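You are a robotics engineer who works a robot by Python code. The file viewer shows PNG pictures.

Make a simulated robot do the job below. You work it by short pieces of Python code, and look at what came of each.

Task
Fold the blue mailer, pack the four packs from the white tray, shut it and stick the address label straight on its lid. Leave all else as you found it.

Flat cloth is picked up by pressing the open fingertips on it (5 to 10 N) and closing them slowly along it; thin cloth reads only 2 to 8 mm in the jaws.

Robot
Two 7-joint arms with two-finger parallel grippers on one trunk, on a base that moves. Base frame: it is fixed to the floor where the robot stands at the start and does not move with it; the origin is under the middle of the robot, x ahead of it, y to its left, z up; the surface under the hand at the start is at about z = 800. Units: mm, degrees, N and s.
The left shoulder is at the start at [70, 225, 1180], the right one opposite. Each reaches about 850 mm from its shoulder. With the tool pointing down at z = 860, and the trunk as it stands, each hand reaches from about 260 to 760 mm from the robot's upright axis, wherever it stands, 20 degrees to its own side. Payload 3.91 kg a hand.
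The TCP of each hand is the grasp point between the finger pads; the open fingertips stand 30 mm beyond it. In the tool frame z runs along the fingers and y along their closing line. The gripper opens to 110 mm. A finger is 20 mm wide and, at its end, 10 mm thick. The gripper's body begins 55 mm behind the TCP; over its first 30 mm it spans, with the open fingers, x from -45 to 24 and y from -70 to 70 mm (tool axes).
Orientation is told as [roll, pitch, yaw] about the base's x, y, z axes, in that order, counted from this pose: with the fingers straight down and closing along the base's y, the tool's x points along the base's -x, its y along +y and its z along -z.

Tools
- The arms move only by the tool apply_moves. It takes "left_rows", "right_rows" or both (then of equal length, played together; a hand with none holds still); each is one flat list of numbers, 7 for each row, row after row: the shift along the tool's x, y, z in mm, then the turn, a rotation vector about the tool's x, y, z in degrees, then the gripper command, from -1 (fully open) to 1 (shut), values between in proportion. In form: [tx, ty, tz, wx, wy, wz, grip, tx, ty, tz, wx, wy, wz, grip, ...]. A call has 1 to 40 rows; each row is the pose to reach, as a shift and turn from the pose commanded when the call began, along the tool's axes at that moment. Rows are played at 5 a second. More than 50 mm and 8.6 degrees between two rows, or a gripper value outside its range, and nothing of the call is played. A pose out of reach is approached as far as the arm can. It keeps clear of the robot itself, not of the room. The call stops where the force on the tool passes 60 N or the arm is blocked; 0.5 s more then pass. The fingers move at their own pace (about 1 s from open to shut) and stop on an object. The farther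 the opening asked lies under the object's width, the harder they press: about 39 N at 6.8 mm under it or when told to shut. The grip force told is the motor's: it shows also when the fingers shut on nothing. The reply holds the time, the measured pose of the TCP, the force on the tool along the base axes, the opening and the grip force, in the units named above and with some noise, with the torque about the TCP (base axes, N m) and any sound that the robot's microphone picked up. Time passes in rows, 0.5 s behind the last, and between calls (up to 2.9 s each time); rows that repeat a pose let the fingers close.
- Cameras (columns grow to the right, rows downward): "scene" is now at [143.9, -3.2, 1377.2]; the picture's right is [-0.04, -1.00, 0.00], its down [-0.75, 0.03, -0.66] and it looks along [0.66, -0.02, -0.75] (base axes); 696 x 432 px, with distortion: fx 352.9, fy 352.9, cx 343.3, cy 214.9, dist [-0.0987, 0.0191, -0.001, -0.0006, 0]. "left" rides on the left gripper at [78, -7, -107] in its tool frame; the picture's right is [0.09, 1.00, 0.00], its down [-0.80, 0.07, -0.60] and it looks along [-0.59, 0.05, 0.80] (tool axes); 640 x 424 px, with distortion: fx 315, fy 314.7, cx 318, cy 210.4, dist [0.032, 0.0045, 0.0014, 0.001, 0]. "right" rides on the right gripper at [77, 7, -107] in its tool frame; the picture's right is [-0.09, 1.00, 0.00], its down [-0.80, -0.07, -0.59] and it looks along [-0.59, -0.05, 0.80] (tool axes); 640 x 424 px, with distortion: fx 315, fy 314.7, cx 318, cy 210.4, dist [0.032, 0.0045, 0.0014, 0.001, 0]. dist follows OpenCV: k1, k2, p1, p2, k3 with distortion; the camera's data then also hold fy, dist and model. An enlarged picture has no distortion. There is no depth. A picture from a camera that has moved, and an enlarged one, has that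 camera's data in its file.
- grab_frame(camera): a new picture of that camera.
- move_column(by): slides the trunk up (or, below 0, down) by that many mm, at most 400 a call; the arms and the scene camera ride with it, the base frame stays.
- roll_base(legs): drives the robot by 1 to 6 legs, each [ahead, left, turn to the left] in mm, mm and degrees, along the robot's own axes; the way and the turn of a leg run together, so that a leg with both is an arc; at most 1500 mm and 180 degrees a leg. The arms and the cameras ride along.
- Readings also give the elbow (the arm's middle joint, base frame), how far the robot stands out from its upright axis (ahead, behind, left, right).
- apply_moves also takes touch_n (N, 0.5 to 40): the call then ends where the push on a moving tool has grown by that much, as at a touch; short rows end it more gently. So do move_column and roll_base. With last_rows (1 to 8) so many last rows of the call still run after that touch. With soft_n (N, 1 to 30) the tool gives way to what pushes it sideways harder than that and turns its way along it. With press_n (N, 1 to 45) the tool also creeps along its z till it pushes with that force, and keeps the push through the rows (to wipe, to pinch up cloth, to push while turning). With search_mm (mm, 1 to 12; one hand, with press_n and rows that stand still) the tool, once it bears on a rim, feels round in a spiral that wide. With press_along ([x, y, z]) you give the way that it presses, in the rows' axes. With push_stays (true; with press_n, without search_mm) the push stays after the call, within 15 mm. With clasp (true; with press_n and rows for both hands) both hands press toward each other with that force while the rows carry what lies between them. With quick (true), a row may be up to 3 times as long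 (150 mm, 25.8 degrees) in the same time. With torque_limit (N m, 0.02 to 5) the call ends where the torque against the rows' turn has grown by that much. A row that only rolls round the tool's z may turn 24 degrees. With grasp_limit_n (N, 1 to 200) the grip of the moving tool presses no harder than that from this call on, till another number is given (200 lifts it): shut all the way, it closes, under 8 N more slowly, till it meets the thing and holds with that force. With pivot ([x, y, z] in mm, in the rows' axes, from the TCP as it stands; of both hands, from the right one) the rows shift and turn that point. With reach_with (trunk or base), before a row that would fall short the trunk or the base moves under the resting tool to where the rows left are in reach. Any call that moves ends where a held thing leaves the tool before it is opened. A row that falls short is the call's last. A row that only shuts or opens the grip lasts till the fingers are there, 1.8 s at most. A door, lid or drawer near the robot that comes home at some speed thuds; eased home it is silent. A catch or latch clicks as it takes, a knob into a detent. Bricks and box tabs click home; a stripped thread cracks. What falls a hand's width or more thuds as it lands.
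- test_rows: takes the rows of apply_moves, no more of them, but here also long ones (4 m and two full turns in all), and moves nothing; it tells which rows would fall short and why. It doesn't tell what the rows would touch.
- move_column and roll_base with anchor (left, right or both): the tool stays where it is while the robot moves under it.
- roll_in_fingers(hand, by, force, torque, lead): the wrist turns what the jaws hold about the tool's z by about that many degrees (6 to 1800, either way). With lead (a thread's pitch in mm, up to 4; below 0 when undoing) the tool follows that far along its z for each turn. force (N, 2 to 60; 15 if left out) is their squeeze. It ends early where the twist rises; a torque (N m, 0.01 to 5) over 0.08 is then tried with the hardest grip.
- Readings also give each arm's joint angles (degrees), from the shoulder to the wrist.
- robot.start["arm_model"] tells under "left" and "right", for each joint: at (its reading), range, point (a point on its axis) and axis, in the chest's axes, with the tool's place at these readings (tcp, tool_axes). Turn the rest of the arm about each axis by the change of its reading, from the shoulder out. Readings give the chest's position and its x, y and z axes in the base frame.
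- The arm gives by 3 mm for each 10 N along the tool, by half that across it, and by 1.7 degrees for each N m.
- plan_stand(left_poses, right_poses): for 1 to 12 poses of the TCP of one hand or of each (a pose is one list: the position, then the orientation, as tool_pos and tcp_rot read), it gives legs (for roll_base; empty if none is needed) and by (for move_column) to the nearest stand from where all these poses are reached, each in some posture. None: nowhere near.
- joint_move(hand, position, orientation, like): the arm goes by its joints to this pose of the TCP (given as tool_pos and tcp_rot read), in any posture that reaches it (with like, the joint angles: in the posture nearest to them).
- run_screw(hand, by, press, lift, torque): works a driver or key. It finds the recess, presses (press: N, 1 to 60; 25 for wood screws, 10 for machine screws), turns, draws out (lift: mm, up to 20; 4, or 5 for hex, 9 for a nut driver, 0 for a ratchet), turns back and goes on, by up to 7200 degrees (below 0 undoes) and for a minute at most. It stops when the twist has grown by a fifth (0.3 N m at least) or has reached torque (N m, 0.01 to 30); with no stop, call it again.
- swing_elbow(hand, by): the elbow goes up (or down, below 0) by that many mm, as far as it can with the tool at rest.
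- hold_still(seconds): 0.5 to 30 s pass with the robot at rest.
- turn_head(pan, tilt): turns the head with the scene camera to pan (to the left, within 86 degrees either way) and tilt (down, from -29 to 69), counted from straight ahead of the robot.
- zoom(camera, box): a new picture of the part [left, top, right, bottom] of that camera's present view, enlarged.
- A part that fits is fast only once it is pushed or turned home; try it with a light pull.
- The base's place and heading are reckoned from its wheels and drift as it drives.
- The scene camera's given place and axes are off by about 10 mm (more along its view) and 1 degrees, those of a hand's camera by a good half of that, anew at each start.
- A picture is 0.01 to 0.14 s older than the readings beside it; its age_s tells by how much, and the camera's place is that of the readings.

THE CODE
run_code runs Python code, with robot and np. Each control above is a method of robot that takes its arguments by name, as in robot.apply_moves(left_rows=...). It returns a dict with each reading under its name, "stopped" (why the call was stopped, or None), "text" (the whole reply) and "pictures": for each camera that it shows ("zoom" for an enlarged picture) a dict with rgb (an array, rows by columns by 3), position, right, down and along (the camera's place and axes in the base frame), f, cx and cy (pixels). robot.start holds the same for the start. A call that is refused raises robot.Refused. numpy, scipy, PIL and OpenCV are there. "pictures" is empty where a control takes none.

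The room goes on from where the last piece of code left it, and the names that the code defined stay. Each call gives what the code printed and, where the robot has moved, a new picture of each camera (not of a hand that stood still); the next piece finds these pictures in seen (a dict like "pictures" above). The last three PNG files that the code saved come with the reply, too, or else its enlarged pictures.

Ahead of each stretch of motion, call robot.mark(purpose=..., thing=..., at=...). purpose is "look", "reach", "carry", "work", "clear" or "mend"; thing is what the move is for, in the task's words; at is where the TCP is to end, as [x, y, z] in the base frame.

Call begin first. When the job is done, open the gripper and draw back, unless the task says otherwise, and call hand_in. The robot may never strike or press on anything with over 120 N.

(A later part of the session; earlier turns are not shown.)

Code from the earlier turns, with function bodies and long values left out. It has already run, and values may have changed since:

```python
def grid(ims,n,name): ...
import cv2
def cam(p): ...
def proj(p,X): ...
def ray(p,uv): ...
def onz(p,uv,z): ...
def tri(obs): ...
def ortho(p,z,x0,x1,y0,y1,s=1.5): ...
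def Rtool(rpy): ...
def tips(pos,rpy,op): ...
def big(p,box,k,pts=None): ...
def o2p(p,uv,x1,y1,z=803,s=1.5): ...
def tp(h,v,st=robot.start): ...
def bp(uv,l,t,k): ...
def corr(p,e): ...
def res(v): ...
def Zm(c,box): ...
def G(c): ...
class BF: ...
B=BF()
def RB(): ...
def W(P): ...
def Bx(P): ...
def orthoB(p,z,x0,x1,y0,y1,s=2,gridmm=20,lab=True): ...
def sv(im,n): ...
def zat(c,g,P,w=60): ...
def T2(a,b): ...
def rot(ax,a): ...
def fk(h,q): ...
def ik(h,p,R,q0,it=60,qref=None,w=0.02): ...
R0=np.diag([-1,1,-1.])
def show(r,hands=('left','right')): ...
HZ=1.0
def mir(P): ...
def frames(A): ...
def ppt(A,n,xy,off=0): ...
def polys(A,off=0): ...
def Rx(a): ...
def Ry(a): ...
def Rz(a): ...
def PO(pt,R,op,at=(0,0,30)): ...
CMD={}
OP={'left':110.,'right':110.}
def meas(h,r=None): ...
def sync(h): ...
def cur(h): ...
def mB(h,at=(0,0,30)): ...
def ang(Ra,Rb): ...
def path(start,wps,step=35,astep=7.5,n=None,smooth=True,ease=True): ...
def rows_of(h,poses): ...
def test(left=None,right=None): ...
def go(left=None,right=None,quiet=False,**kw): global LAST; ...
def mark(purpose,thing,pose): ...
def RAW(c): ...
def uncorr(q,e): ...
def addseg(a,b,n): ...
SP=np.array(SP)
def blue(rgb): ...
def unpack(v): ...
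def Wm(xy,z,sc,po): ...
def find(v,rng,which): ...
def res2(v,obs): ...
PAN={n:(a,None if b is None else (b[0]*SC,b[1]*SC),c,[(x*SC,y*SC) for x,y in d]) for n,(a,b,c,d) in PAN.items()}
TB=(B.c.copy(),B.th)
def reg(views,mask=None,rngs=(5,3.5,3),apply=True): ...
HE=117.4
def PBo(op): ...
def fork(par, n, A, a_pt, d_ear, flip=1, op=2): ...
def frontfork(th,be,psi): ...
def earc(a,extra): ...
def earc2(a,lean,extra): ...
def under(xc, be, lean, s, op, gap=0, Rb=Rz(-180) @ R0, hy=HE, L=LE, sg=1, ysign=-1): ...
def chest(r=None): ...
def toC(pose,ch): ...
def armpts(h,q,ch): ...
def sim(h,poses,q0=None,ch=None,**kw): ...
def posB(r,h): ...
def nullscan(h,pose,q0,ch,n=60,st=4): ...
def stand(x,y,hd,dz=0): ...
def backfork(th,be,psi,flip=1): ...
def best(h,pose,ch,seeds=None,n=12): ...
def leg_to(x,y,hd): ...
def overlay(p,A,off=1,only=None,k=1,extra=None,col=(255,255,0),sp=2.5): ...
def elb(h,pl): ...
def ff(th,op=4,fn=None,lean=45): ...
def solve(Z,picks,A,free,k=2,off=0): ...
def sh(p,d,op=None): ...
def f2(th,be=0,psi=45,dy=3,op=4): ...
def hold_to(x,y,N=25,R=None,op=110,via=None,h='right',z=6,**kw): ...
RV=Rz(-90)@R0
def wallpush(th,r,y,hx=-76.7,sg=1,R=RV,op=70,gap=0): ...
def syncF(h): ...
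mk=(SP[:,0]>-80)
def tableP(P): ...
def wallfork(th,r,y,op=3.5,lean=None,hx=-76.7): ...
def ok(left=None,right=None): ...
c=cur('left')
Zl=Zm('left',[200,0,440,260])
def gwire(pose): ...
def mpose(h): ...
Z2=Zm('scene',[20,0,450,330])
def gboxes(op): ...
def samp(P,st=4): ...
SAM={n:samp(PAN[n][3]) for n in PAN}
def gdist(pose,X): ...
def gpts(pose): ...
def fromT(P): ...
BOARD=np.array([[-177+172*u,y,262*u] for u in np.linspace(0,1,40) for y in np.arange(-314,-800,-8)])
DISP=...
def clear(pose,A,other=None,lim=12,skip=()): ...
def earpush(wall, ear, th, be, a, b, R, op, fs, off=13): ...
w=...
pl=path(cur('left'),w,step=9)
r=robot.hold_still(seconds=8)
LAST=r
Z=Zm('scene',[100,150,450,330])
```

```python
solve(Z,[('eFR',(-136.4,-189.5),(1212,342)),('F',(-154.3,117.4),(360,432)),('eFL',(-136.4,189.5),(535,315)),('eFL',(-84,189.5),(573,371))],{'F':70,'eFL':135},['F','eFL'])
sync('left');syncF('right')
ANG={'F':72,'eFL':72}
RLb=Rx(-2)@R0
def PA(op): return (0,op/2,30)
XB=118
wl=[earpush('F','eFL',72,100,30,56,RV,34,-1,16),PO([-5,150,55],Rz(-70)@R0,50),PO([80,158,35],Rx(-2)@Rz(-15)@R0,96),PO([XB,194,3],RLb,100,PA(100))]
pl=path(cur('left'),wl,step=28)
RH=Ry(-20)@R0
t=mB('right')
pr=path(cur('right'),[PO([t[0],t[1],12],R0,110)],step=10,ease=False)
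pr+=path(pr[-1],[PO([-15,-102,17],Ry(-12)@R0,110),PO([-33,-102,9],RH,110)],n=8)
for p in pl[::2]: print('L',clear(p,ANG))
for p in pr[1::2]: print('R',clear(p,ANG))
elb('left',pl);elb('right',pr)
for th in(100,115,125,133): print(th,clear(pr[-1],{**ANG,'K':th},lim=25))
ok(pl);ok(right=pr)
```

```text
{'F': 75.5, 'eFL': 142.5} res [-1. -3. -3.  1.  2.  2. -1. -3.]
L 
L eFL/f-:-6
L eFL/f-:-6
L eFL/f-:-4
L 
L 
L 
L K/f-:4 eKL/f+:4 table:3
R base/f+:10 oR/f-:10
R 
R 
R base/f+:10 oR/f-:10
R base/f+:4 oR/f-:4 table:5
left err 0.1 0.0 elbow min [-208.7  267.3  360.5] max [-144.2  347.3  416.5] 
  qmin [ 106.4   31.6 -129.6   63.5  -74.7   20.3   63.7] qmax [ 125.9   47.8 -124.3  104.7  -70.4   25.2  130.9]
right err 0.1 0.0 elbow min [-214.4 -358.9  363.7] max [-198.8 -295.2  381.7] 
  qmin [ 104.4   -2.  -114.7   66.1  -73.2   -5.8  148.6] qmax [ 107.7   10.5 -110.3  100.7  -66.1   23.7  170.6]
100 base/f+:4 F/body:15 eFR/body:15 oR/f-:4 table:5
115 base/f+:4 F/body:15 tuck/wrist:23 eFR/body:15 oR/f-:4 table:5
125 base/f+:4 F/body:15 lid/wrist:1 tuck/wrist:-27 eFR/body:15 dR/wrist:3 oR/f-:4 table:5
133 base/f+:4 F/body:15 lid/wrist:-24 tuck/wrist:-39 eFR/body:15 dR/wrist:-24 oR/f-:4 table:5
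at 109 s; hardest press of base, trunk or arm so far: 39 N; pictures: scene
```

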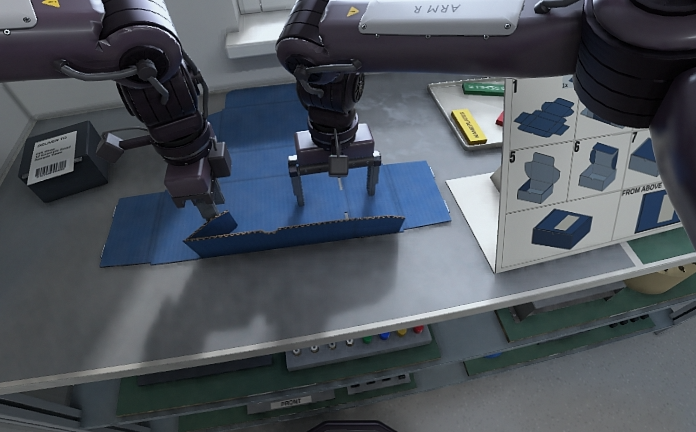

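```python
mark("reach","blue mailer's back-left ear",pl[-1])
k0=5
r=go(pl,[cur('right')]*0+pr) if False else None
r=go(pl[:k0],quiet=True)
r=go(pl[k0:],pr,quiet=True)
mark("work","blue mailer (hold its base down)",pr[-1])
def vdown(h): return [float(x) for x in CMD[h][1].T@np.array([0,0,-1.])]
r=go(right=[cur('right')]*7,press_n=28,push_stays=True,press_along=vdown('right'))
zs=Zm('scene',[80,70,470,330]);reg([zs],mask=mk,rngs=(8,5,3));reg([G('left')],mask=mk,apply=False)
Z=Zm('scene',[100,150,450,330]);sv(overlay(Z,ANG,k=2,sp=4),'a.png');show(LAST,['left']);print(mB('left',PA(100)))
```

```text
t 115.7 stopped: None
r tcp [ -43.1 -102.6   34.6] tip [ -32.8 -102.4    6.4] rpyB [  0.  -20.1   0.9] F [-1.  -3.6 27.3] T [-0.1, -0.02, 0.02] op 110.0 gf 0.0
   q [106.7, 11.2, -110.2, 101.7, -66.7, -7.3, 170.1] elbow [-213.4 -366.2  372.8]
  > right joints allow a turn about the tool's z of: [10.0, -230.0]
  > hardest press of base, trunk or arm so far: 39 N
  > stops so far: 3
reg 65 [589.82, -161.29, -17.52] was [ 591.1 -161.5] -17.45 rms 0.5
reg 19 [589.98, -161.01, -17.62] was [ 589.8 -161.3] -17.52 rms 0.21
t 115.7 stopped: None
l tcp [118.5 144.3  33.5] tip [118.5 143.3   3.5] rpyB [-1.8  0.1  0.2] F [0.4 0.4 0. ] T [0.0, -0.01, -0.02] op 99.6 gf 0.1
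   q [106.8, 32.6, -123.8, 65.3, -72.1, 24.3, 131.6] elbow [-144.   271.7  359.6]
  > right joints allow a turn about the tool's z of: [10.0, -230.0]
  > hardest press of base, trunk or arm so far: 39 N
  > stops so far: 3
[118.3 193.3   1.9]
at 116 s; hardest press of base, trunk or arm so far: 39 N; pictures: scene, right, left, a.png
```

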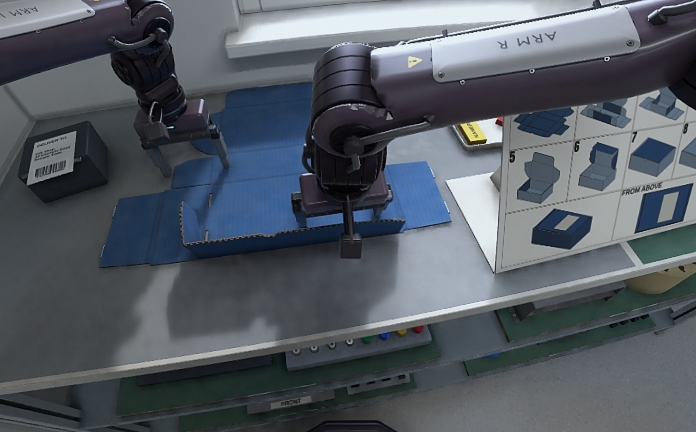

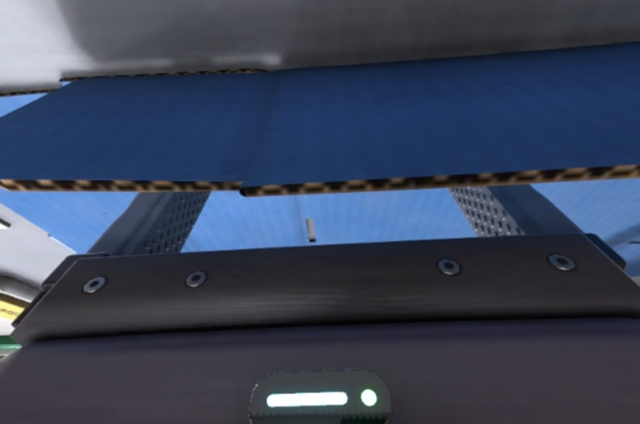

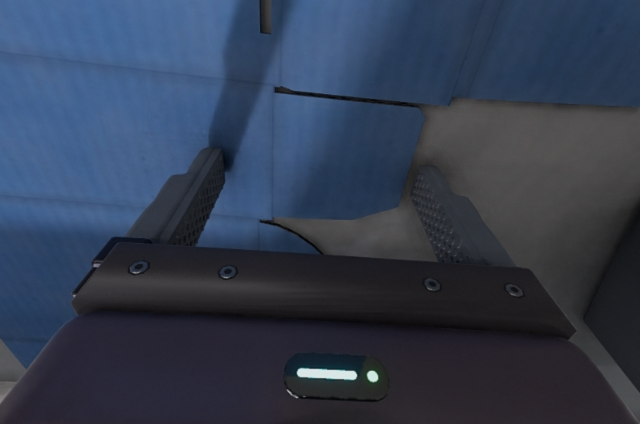

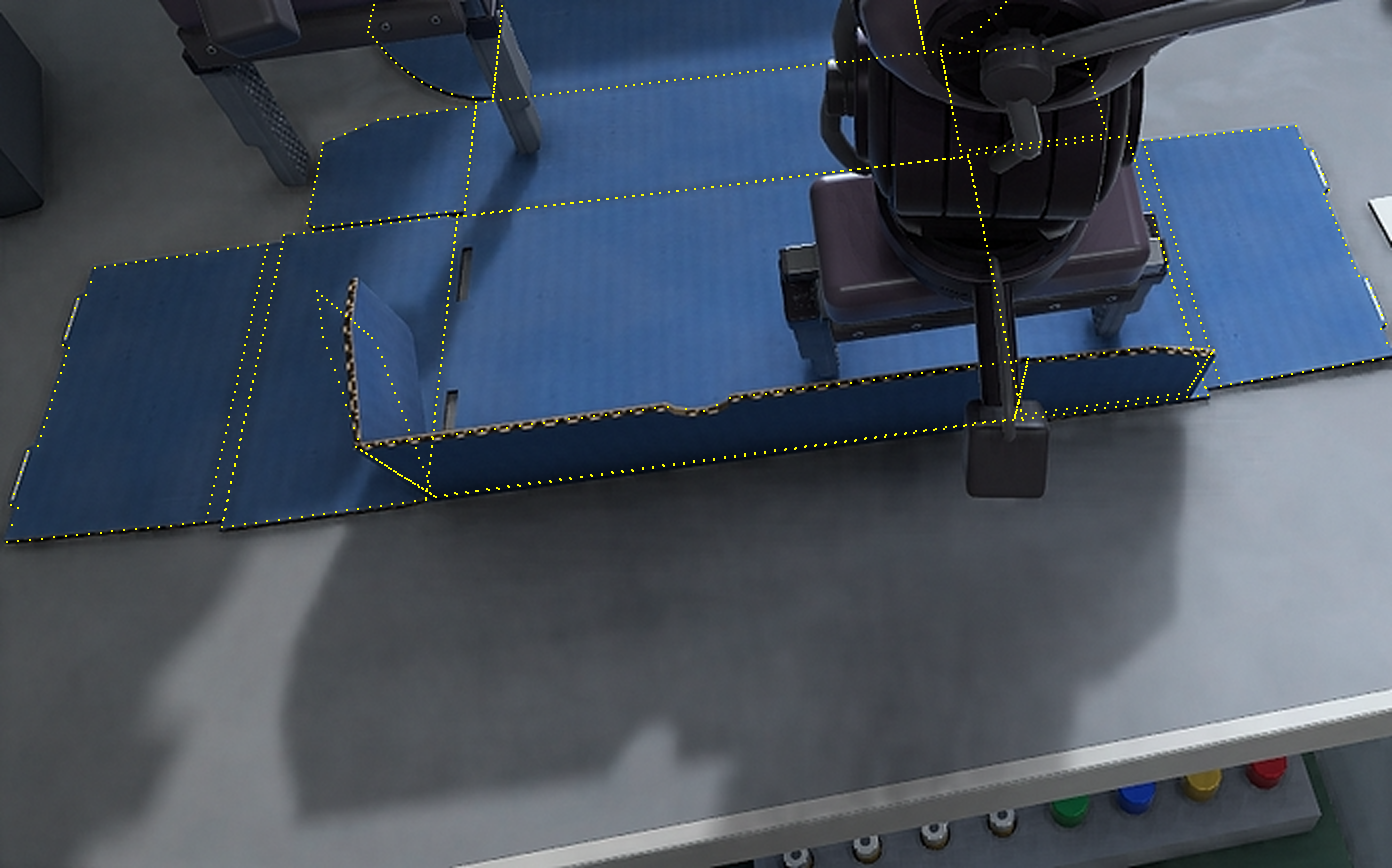

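```python
solve(Z,[('eFR',(-136.4,-189.5),(1213,351)),('F',(-154.3,117.4),(359,446)),('eFL',(-136.4,189.5),(353,280)),('eFL',(-84,189.5),(413,333))],{'F':70,'eFL':80},['F','eFL'])
ANG={'F':72,'eFL':83}
mark("work","blue mailer's back-left ear",PO([XB,189.5,-1],RLb,100,PA(100)))
r=go(path(cur('left'),[PO([XB,193,-3.5],RLb,100,PA(100))],step=1.3,ease=False),touch_n=2,quiet=True)
print(r['stopped'],'pad',mB('left',PA(100)))
c=cur('left')
r=go([(c[0],c[1],0)],grasp_limit_n=3.5)
op=r['left_opening'];print('pad',mB('left',PA(op)))
sv(Zm('left',[300,70,500,270])['rgb'],'a.png')
```

```text
{'F': 72.8, 'eFL': 84.3} res [-0. -2. -4.  0.  3. -2. -6. -7.]
stopped in row 6 (left hand): the force on the tool changed by as much as was asked; the commanded pose now lies on the row's line, as far along as the tool got pad [118.4 192.3   0.2]
t 122.6 stopped: None
l tcp [116.8 146.5  31.1] tip [116.8 145.9   1.1] rpyB [-1.2  0.   0.5] F [1.2 7.  1.8] T [0.14, -0.02, -0.07] op 90.0 gf 4.0
   q [106.6, 32.7, -123.6, 65.8, -72.1, 23.4, 132.2] elbow [-141.9  271.4  359.3]
  > left joints allow a turn about the tool's z of: [310.0, -40.0]
  > hardest press of base, trunk or arm so far: 39 N
  > stops so far: 3
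pad [116.4 190.9   0.2]
at 123 s; hardest press of base, trunk or arm so far: 39 N; pictures: scene, left, a.png
```

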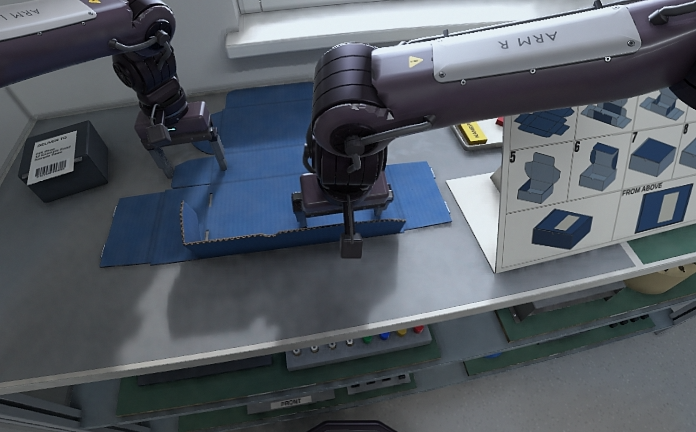

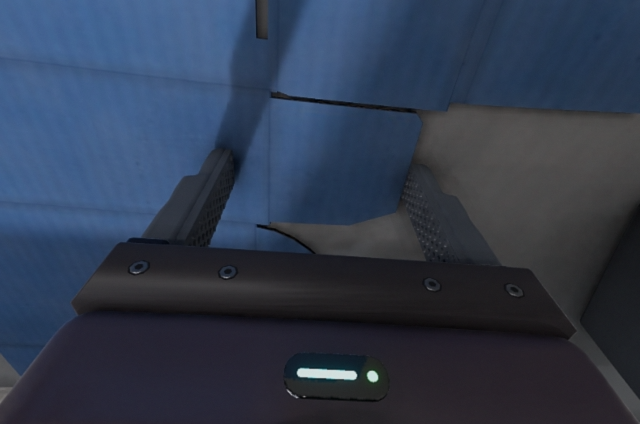

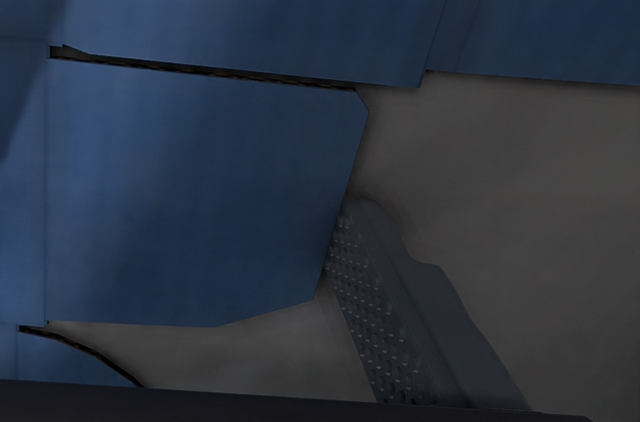

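```python
C_E=cur('left')
arc=[earc(a,e) for a,e in((2,.6),(5,1.2),(9,1.8),(14,2.3),(19,2.7),(24,3),(28,3.2),(31,3.3),(31,3.3))]
r=go(arc)
op=r['left_opening'];print('pad',mB('left',PA(op)),np.array(r.get('left_mean force',[0,0,0]))@RB())
Zl=Zm('left',[230,50,490,250]);sv(overlay(Zl,{'eKL':28},k=2,only=['eKL','K']),'a.png')
```

```text
t 126.8 stopped: None
l tcp [118.3 134.1  69.3] tip [118.4 133.8  39.3] rpyB [-0.7 -0.2  0.2] F [3.6 7.8 3.8] T [0.42, -0.07, -0.17] op 90.0 gf 4.0
   q [110.1, 31.1, -122.3, 65.6, -76.6, 24.6, 131.9] elbow [-144.6  264.3  377.8]
  > left joints allow a turn about the tool's z of: [310.0, -40.0]
  > hardest press of base, trunk or arm so far: 39 N
  > stops so far: 3
pad [118.2 178.7  38.8] [0. 0. 0.]
at 127 s; hardest press of base, trunk or arm so far: 39 N; pictures: scene, left, a.png
```

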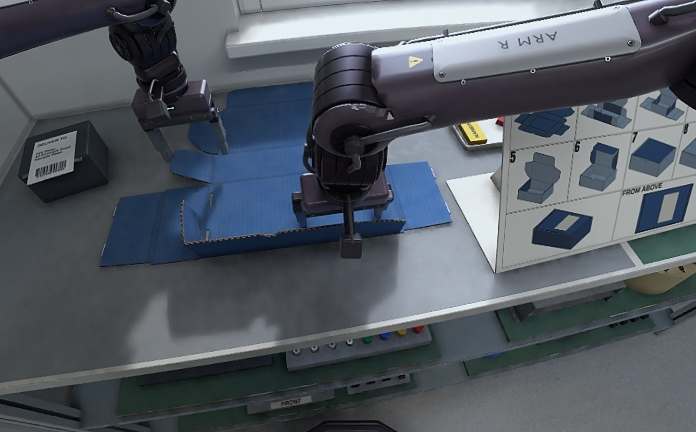

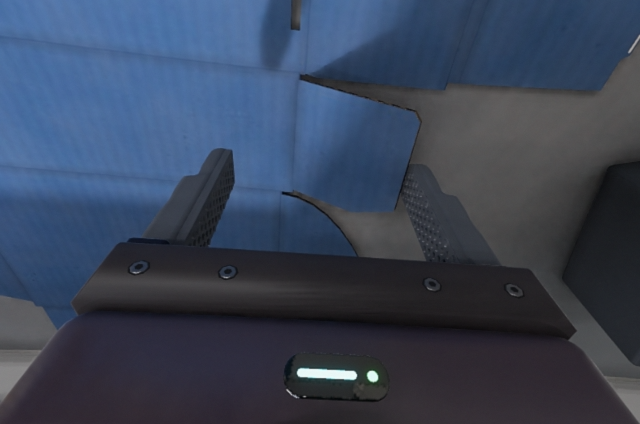

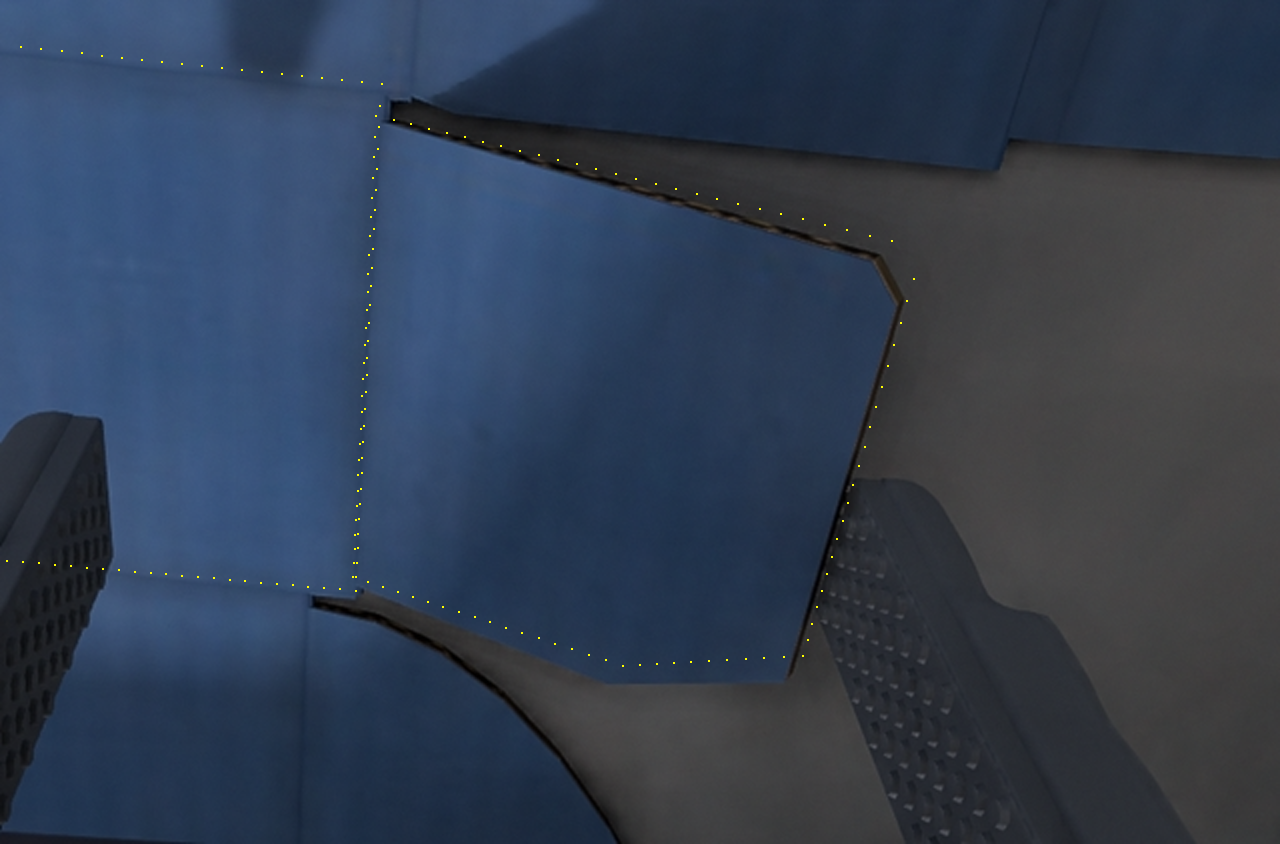

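```python
syncF('left');OP['left']=90
xb=122.9
def ub(be,lean,s,op,gap=0): return under(xb,be,lean,s,op,gap,Rb=R0,ysign=1)
c=cur('left')
w1=[PO([119,186,34],Rx(-4)@R0,96,PA(96)),PO([121,194,20],Rx(-14)@R0,96,PA(96)),ub(14,22,10,96,3)]
bf0=backfork(0,45,0);bf0=(bf0[0],bf0[1],4)
w2=[ub(15,25,11,96,0),ub(26,38,13,90,0),ub(36,43,23,55,0),ub(44,45,39,20,0),ub(45,45,40,10,0)]
pl=path(c,w1,step=9,astep=5,ease=False)
pl2=path(w1[-1],w2,step=8,astep=4,ease=False)+[bf0]*3
for p in pl+pl2: print(p[0]+p[1]@np.array(PA(p[2])),round(p[2]),clear(p,{**ANG,'eKL':15},skip=['eKL'],lim=4))
elb('left',pl+pl2);ok(pl+pl2)
```

```text
[119.1 186.3  33.7] 96 
[120.  191.9  27.9] 96 
[120.8 194.4  21.3] 96 
[121.8 191.3  14.5] 96 
[122.9 186.6   7.1] 96 table:3
[122.9 181.8   9.4] 96 
[122.9 178.8  14.1] 94 
[122.9 176.8  19.1] 92 
[122.9 174.9  21.5] 90 
[122.9 165.5  24.7] 67 
[122.9 155.9  25.3] 45 
[122.9 146.3  23.4] 28 
[122.9 140.8  23. ] 10 
[122.9 141.4  22.2] 4 
[122.9 141.4  22.2] 4 
[122.9 141.4  22.2] 4 
left err 0.1 0.0 elbow min [-181.6  273.2  306.1] max [-147.4  351.3  372.3] 
  qmin [  94.4   32.6 -121.9   59.2  -74.9   26.9  120.8] qmax [ 108.9   50.4 -109.6   64.2  -55.6   52.2  129.6]
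at 129 s; hardest press of base, trunk or arm so far: 39 N; pictures: scene
```

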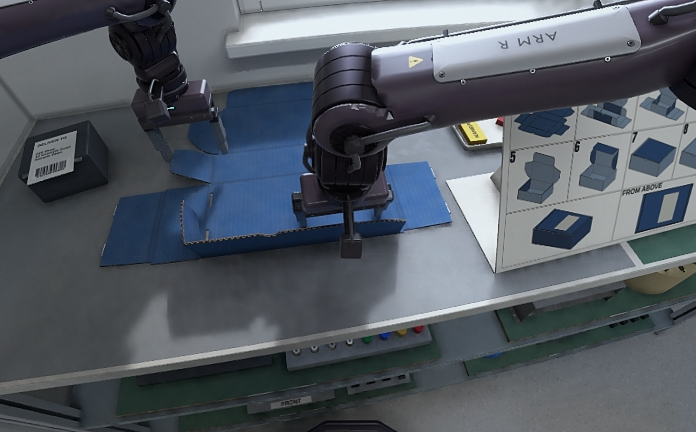

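```python
mark("reach","blue mailer's back-left ear",bf0)
r=go(pl,grasp_limit_n=200);print(mB('left',PA(96)))
Zl=Zm('left',[300,50,560,250]);sv(overlay(Zl,{'eKL':15},k=2,only=['eKL','K'],extra=[polys({'eKL':a},1)['eKL'] for a in(10,20)]),'a.png')
```

```text
t 130.2 stopped: None
l tcp [122.9 156.1  50.5] tip [122.8 144.6  22.8] rpyB [-22.6   0.3   0.3] F [2.1 9.5 0.6] T [0.48, -0.05, -0.09] op 96.9 gf 4.2
   q [103.7, 44.1, -115.5, 64.6, -66.8, 34.8, 124.7] elbow [-164.1  324.   341.2]
  > left joints allow a turn about the tool's z of: [310.0, -50.0]
  > hardest press of base, trunk or arm so far: 39 N
  > stops so far: 3
[122.5 188.9   4.4]
at 130 s; hardest press of base, trunk or arm so far: 39 N; pictures: scene, left, a.png
```

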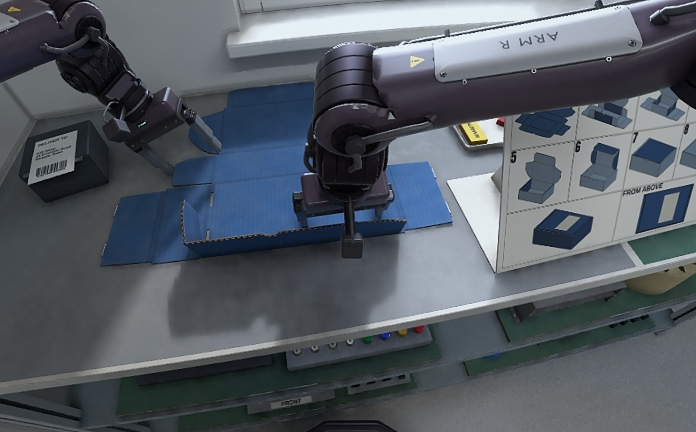

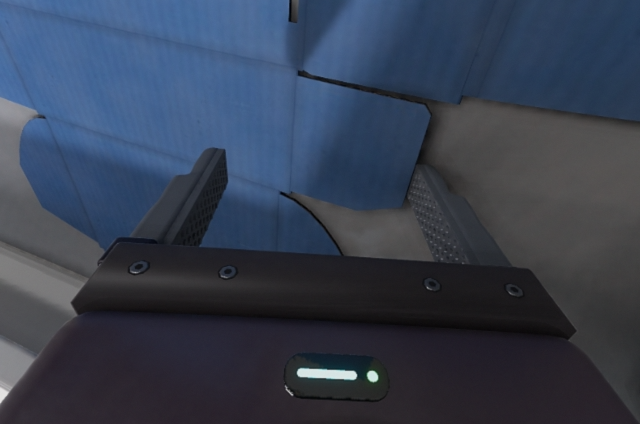

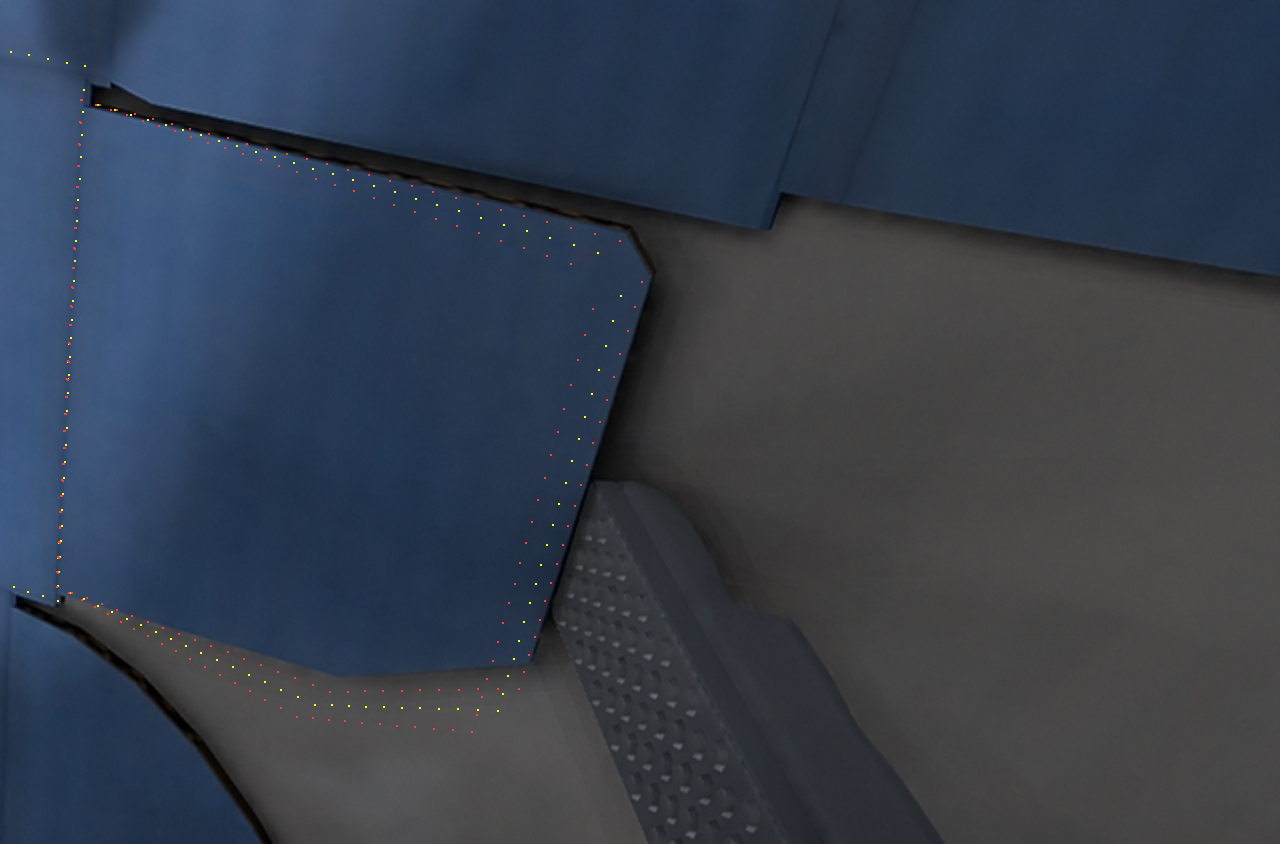

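```python
c=cur('left');print(c[0]+c[1]@np.array(PA(96)), ub(7,22,3,96,-2.5)[0]+c[1]@np.array(PA(96)))
w2=[ub(10,23,4,96,-2.5),ub(17,28,4,96,-2.5),ub(27,38,7,96,-2.5),ub(36,43,20,70,-1),ub(43,45,36,30,0),ub(45,45,40,10,0)]
pl2=path(c,w2,step=6,astep=3.5,ease=False)+[bf0]*3
ok(pl2);print(len(pl2))
r=go(pl2);print(np.array(r.get('left_mean force',[0,0,0]))@RB())
zs=Zm('scene',[60,60,360,250]);sv(overlay(zs,{**ANG,'eKL':45},k=2,sp=4),'a.png')
```

```text
[122.9 186.6   7.1] [122.9 185.6   6.9]
15
t 133.3 stopped: None
l tcp [128.2 172.7  50.6] tip [128.8 151.2  29.6] rpyB [-45.7  -0.8   0.8] F [13.8 25.3  9.4] T [0.37, -0.19, 0.06] op 5.3 gf 5.2
   q [95.5, 51.6, -110.1, 59.2, -55.7, 52.6, 120.4] elbow [-182.2  352.9  305.7]
  > left joints allow a turn about the tool's z of: [320.0, -70.0]
  > hardest press of base, trunk or arm so far: 39 N
  > stops so far: 3
[13.6 25.  10.7]
at 133 s; hardest press of base, trunk or arm so far: 39 N; pictures: scene, right, left, a.png
```

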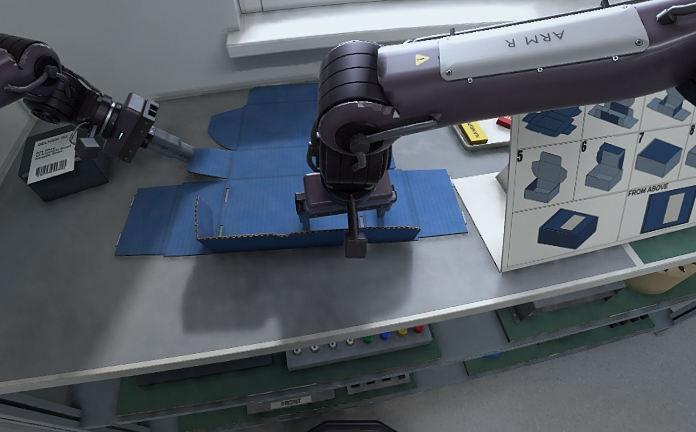

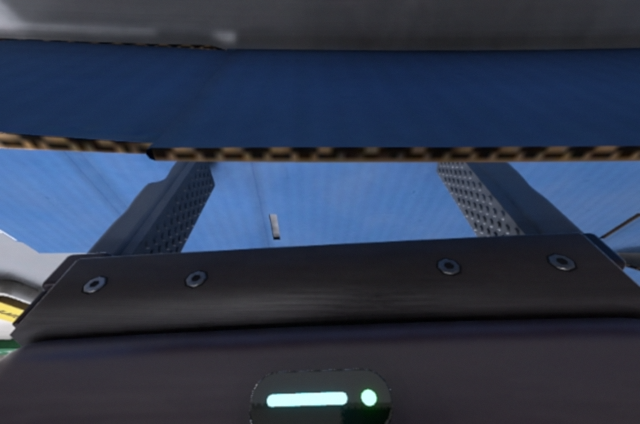

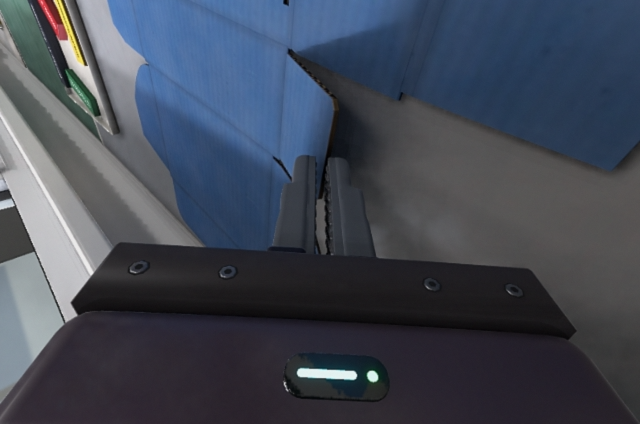

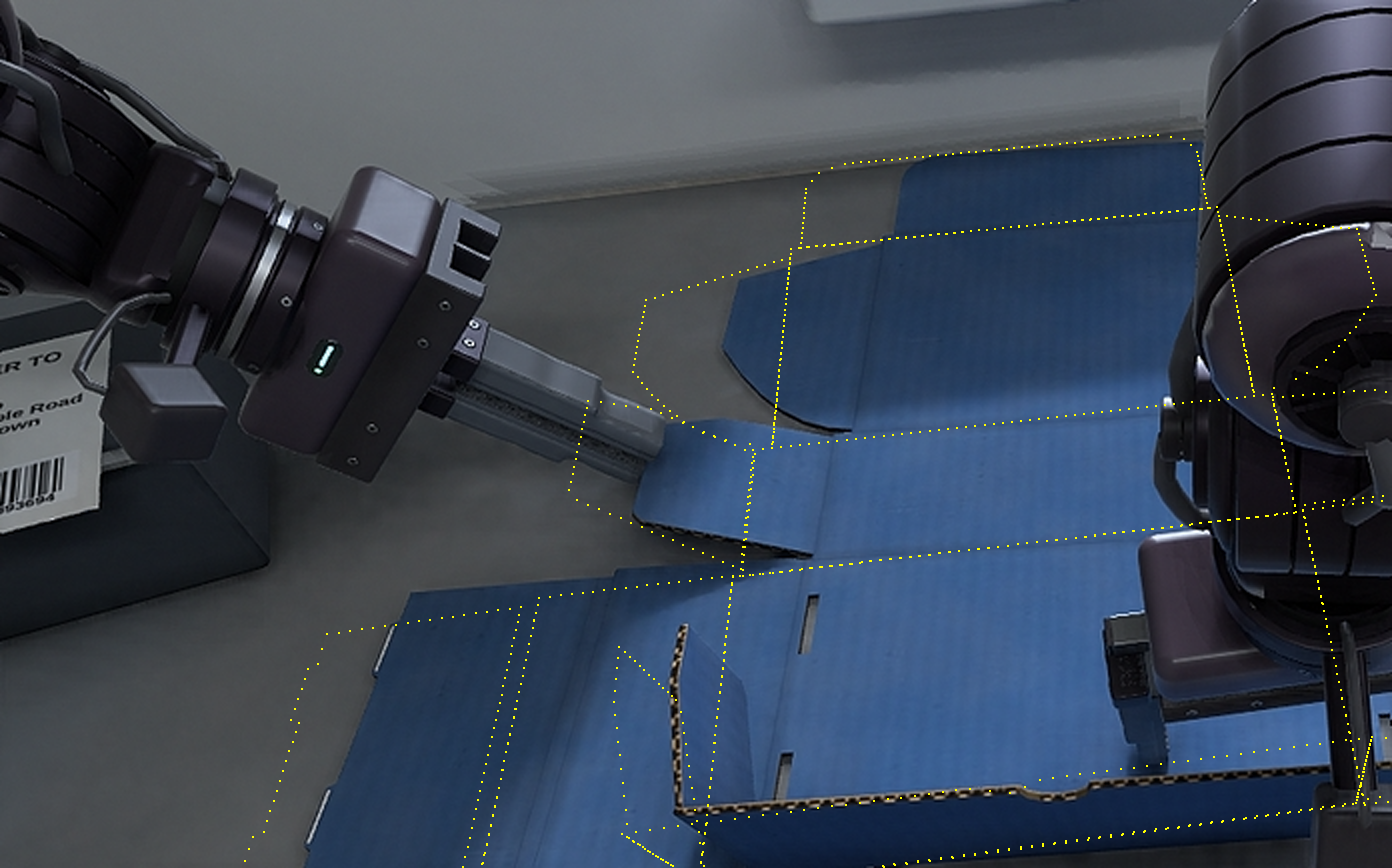

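```python
c=cur('left')
pl=path(c,[sh(c,[3,14,8],20),sh(c,[0,34,14],50)],step=9,ease=False)
mark("mend","blue mailer's back-left ear",pl[-1])
r=go(pl+pl[-1:]);show(r,['right']);print(r.get('right_still pressing with'))
g=G('scene')
def Bset(c,th): B.c=np.array(c,float);B.th=th
keep=(B.c.copy(),B.th);Bset(*TB)
sv(orthoB(g,2,-260,420,-520,420,1.4,50),'a.png');Bset(*keep)
sv(Zm('scene',[400,130,560,290])['rgb'],'b.png')
```

```text
t 135.5 stopped: None
l tcp [123.2 193.2  57.8] tip [123.2 171.6  36.9] rpyB [-45.9   0.1   0. ] F [ 0.6 -0.9  0.4] T [0.0, 0.02, 0.02] op 50.1 gf 0.2
   q [97.4, 51.2, -113.8, 55.7, -58.5, 57.6, 116.1] elbow [-184.9  350.9  314.6]
  > left joints allow a turn about the tool's z of: [320.0, -70.0]
  > hardest press of base, trunk or arm so far: 39 N
  > stops so far: 3
t 135.5 stopped: None
r tcp [ -45.3 -105.3   34.5] tip [ -35.3 -105.2    6.2] rpyB [  0.  -19.5   0.8] F [-7.9 -8.4 28.6] T [-0.11, 0.25, -0.02] op 109.3 gf 0.0
   q [106.7, 11.6, -110.0, 102.0, -67.1, -6.6, 170.0] elbow [-210.2 -365.7  375.5]
  > left joints allow a turn about the tool's z of: [320.0, -70.0]
  > hardest press of base, trunk or arm so far: 39 N
  > stops so far: 3
28
at 135 s; hardest press of base, trunk or arm so far: 39 N; pictures: scene, left, a.png, b.png
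```

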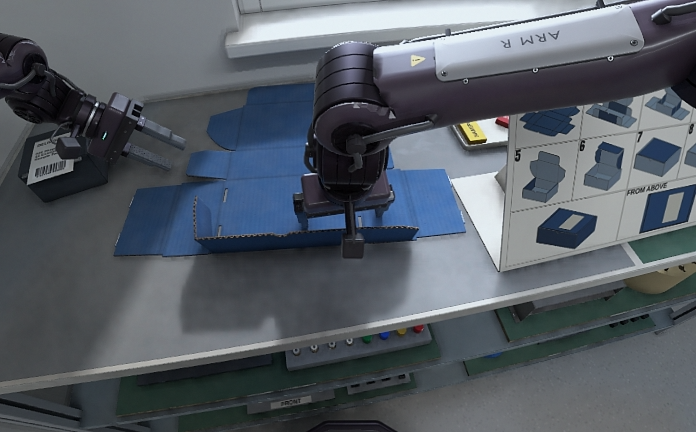

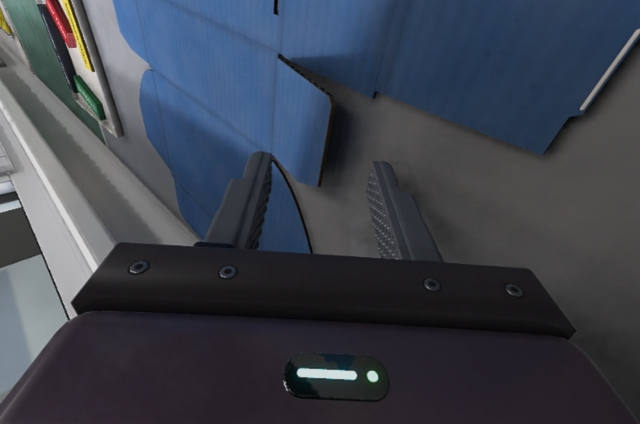

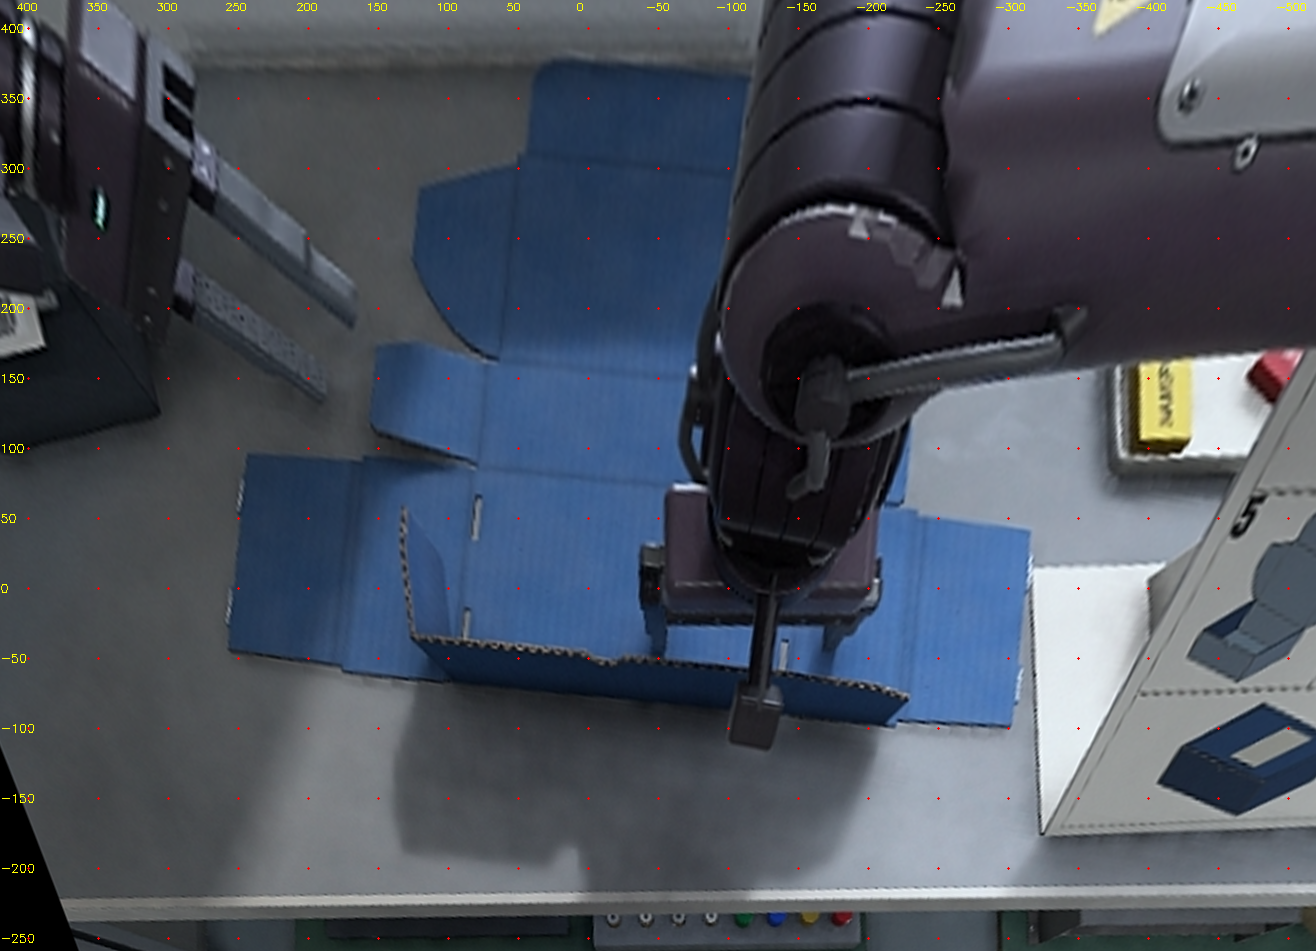

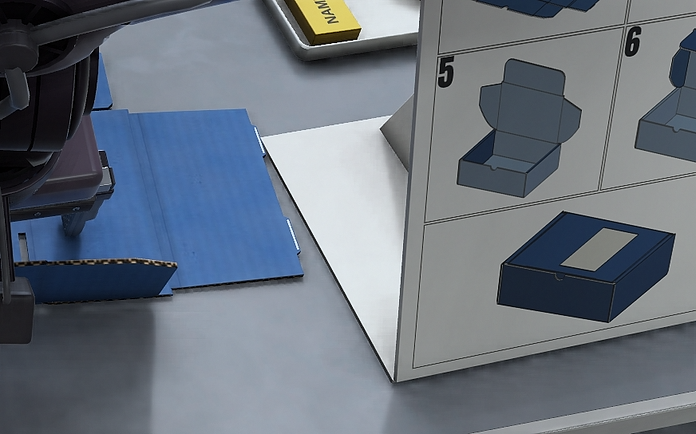

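```python
Bset(TB[0]+Rz(TB[1])@np.array([-2,-33,-0.4]),TB[1]-5.3)
zs=Zm('scene',[90,70,480,330]);mk2=(SP[:,0]>-80)&~((SP[:,0]>80)&(SP[:,0]<155)&(SP[:,1]>120))
reg([zs],mask=mk2,rngs=(8,6,4,3));gl=G('left');reg([gl],mask=mk2,apply=False)
Z=Zm('scene',[100,90,300,220]);sv(overlay(Z,{**ANG,'eKL':17},k=2,sp=4),'a.png')
Zl=Zm('left',[200,20,460,220]);sv(overlay(Zl,{'eKL':17},k=2,only=['eKL','K'],extra=[polys({'eKL':a},1)['eKL'] for a in(12,22)]),'b.png');show(LAST)
```

```text
reg 67 [579.56, -182.25, -21.92] was [ 577.3 -185. ] -21.62 rms 0.24
reg 20 [581.12, -182.8, -21.93] was [ 579.6 -182.2] -21.92 rms 0.27
t 135.5 stopped: None
l tcp [109.7 225.3  57.8] tip [111.4 203.8  36.9] rpyB [-45.9   0.1   4.4] F [ 0.7 -0.8  0.4] T [0.0, 0.02, 0.02] op 50.1 gf 0.2
   q [97.4, 51.2, -113.8, 55.7, -58.5, 57.6, 116.1] elbow [-209.6  358.9  314.6]
r tcp [-35.4 -85.2  34.5] tip [-25.4 -84.3   6.2] rpyB [  0.  -19.5   5.2] F [-7.2 -8.9 28.6] T [-0.13, 0.24, -0.02] op 109.3 gf 0.0
   q [106.7, 11.6, -110.0, 102.0, -67.1, -6.6, 170.0] elbow [-179.8 -357.4  375.5]
  > left joints allow a turn about the tool's z of: [320.0, -70.0]
  > hardest press of base, trunk or arm so far: 39 N
  > stops so far: 3
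at 135 s; hardest press of base, trunk or arm so far: 39 N; pictures: a.png, b.png
```

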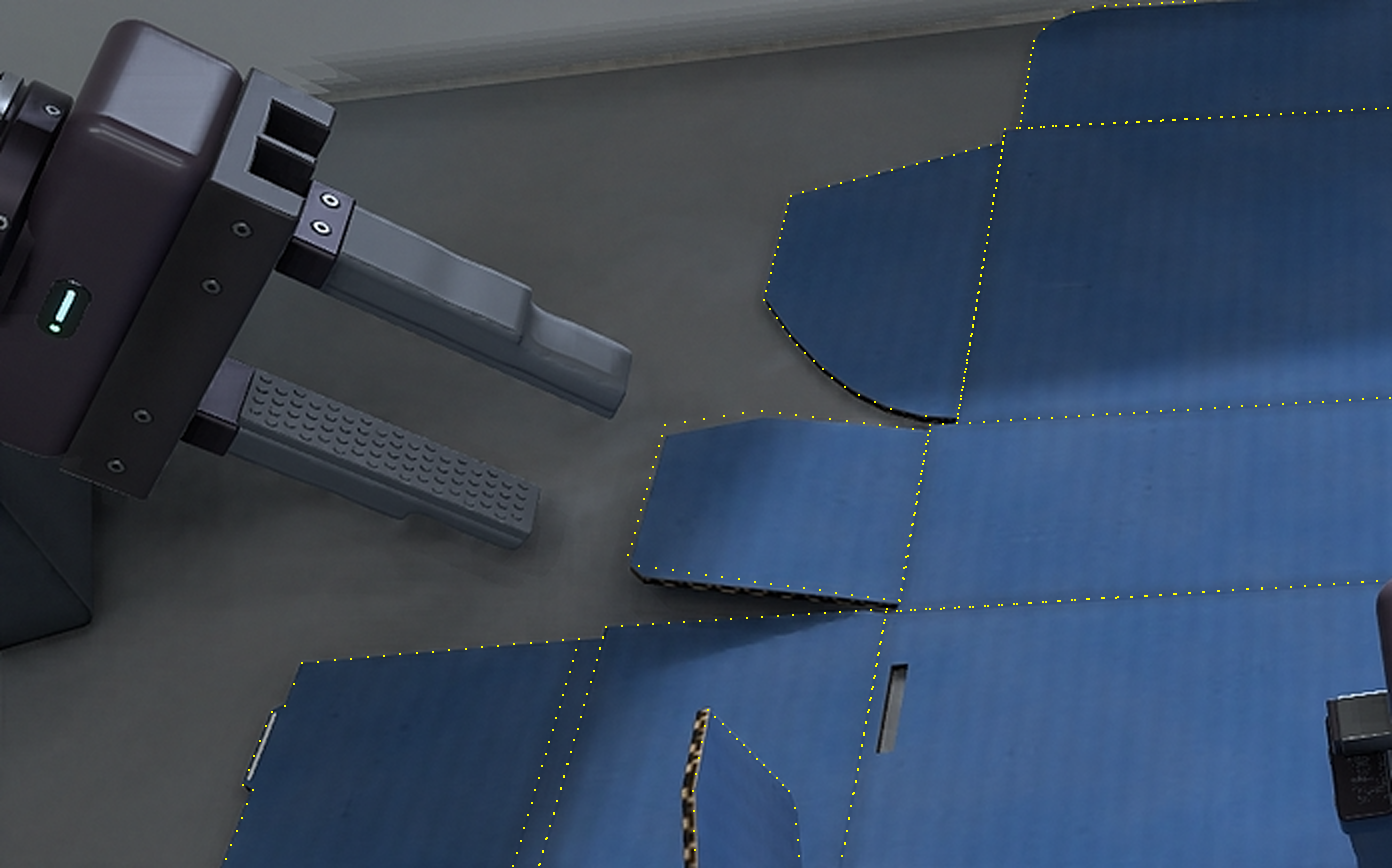

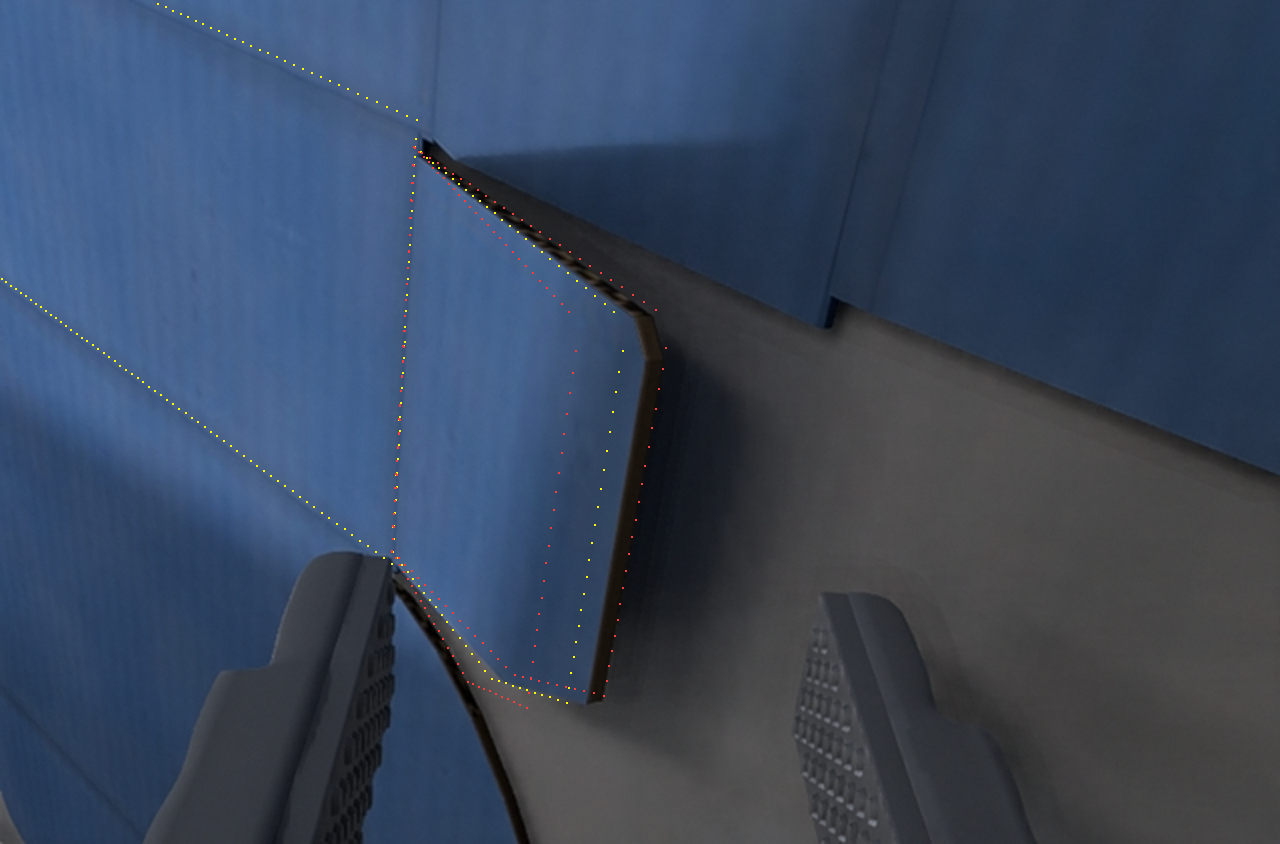

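```python
B.c[:2]+=[0.7,-0.3]
sync('left')
w1=[ub(14.5,42,-8,50,9),ub(14.5,40,12,50,3)]
w2=[ub(24,43,19,46,0),ub(35,45,30,28,0),ub(44,45,39,12,0)]
bf0=backfork(0,45,0);bf0=(bf0[0],bf0[1],4)
pl=path(cur('left'),w1,step=10,ease=False)
pl2=path(w1[-1],w2,step=6,astep=4,ease=False)+[bf0]*3
for p in pl+pl2: print(p[0]+p[1]@np.array(PA(p[2])),round(p[2]),clear(p,{**ANG,'eKL':14.5},lim=4))
ok(pl+pl2)
mark("reach","blue mailer's back-left ear",bf0)
r=go(pl+pl2,touch_n=9);print(np.array(r.get('left_mean force',[0,0,0]))@RB())
zs=Zm('scene',[60,60,360,250]);sv(overlay(zs,{**ANG,'eKL':45},k=2,sp=4),'a.png')
```

```text
[116.4 213.5  18.8] 50 disp/body:21
[121.4 205.8  18.4] 50 disp/body:29
[122.9 198.   17.8] 50 
[122.9 190.   13.7] 50 
[122.9 182.    7. ] 50 eKL/f+:3 table:1
[122.9 176.7  12.8] 48 eKL/f+:-5
[122.9 170.7  15.5] 46 eKL/f+:-6
[122.9 160.1  19. ] 33 eKL/f+:-2
[122.9 150.8  21.4] 22 eKL/f+:2
[122.9 142.4  22.8] 12 
[122.9 141.4  22.2] 4 
[122.9 141.4  22.2] 4 
[122.9 141.4  22.2] 4 
t 139.3 stopped: None
l tcp [123.1 160.7  42.2] tip [123.1 139.5  21. ] rpyB [-45.    0.1   0. ] F [ 0.4  2.3 -0.3] T [0.03, 0.02, 0.01] op 3.3 gf 1.0
   q [94.1, 43.6, -110.8, 54.0, -57.3, 55.1, 117.8] elbow [-183.   329.8  306. ]
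  > left joints allow a turn about the tool's z of: [330.0, -70.0]
  > hardest press of base, trunk or arm so far: 39 N
  > stops so far: 3
[ 0.2  1.2 -0.5]
at 139 s; hardest press of base, trunk or arm so far: 39 N; pictures: scene, left, a.png
```

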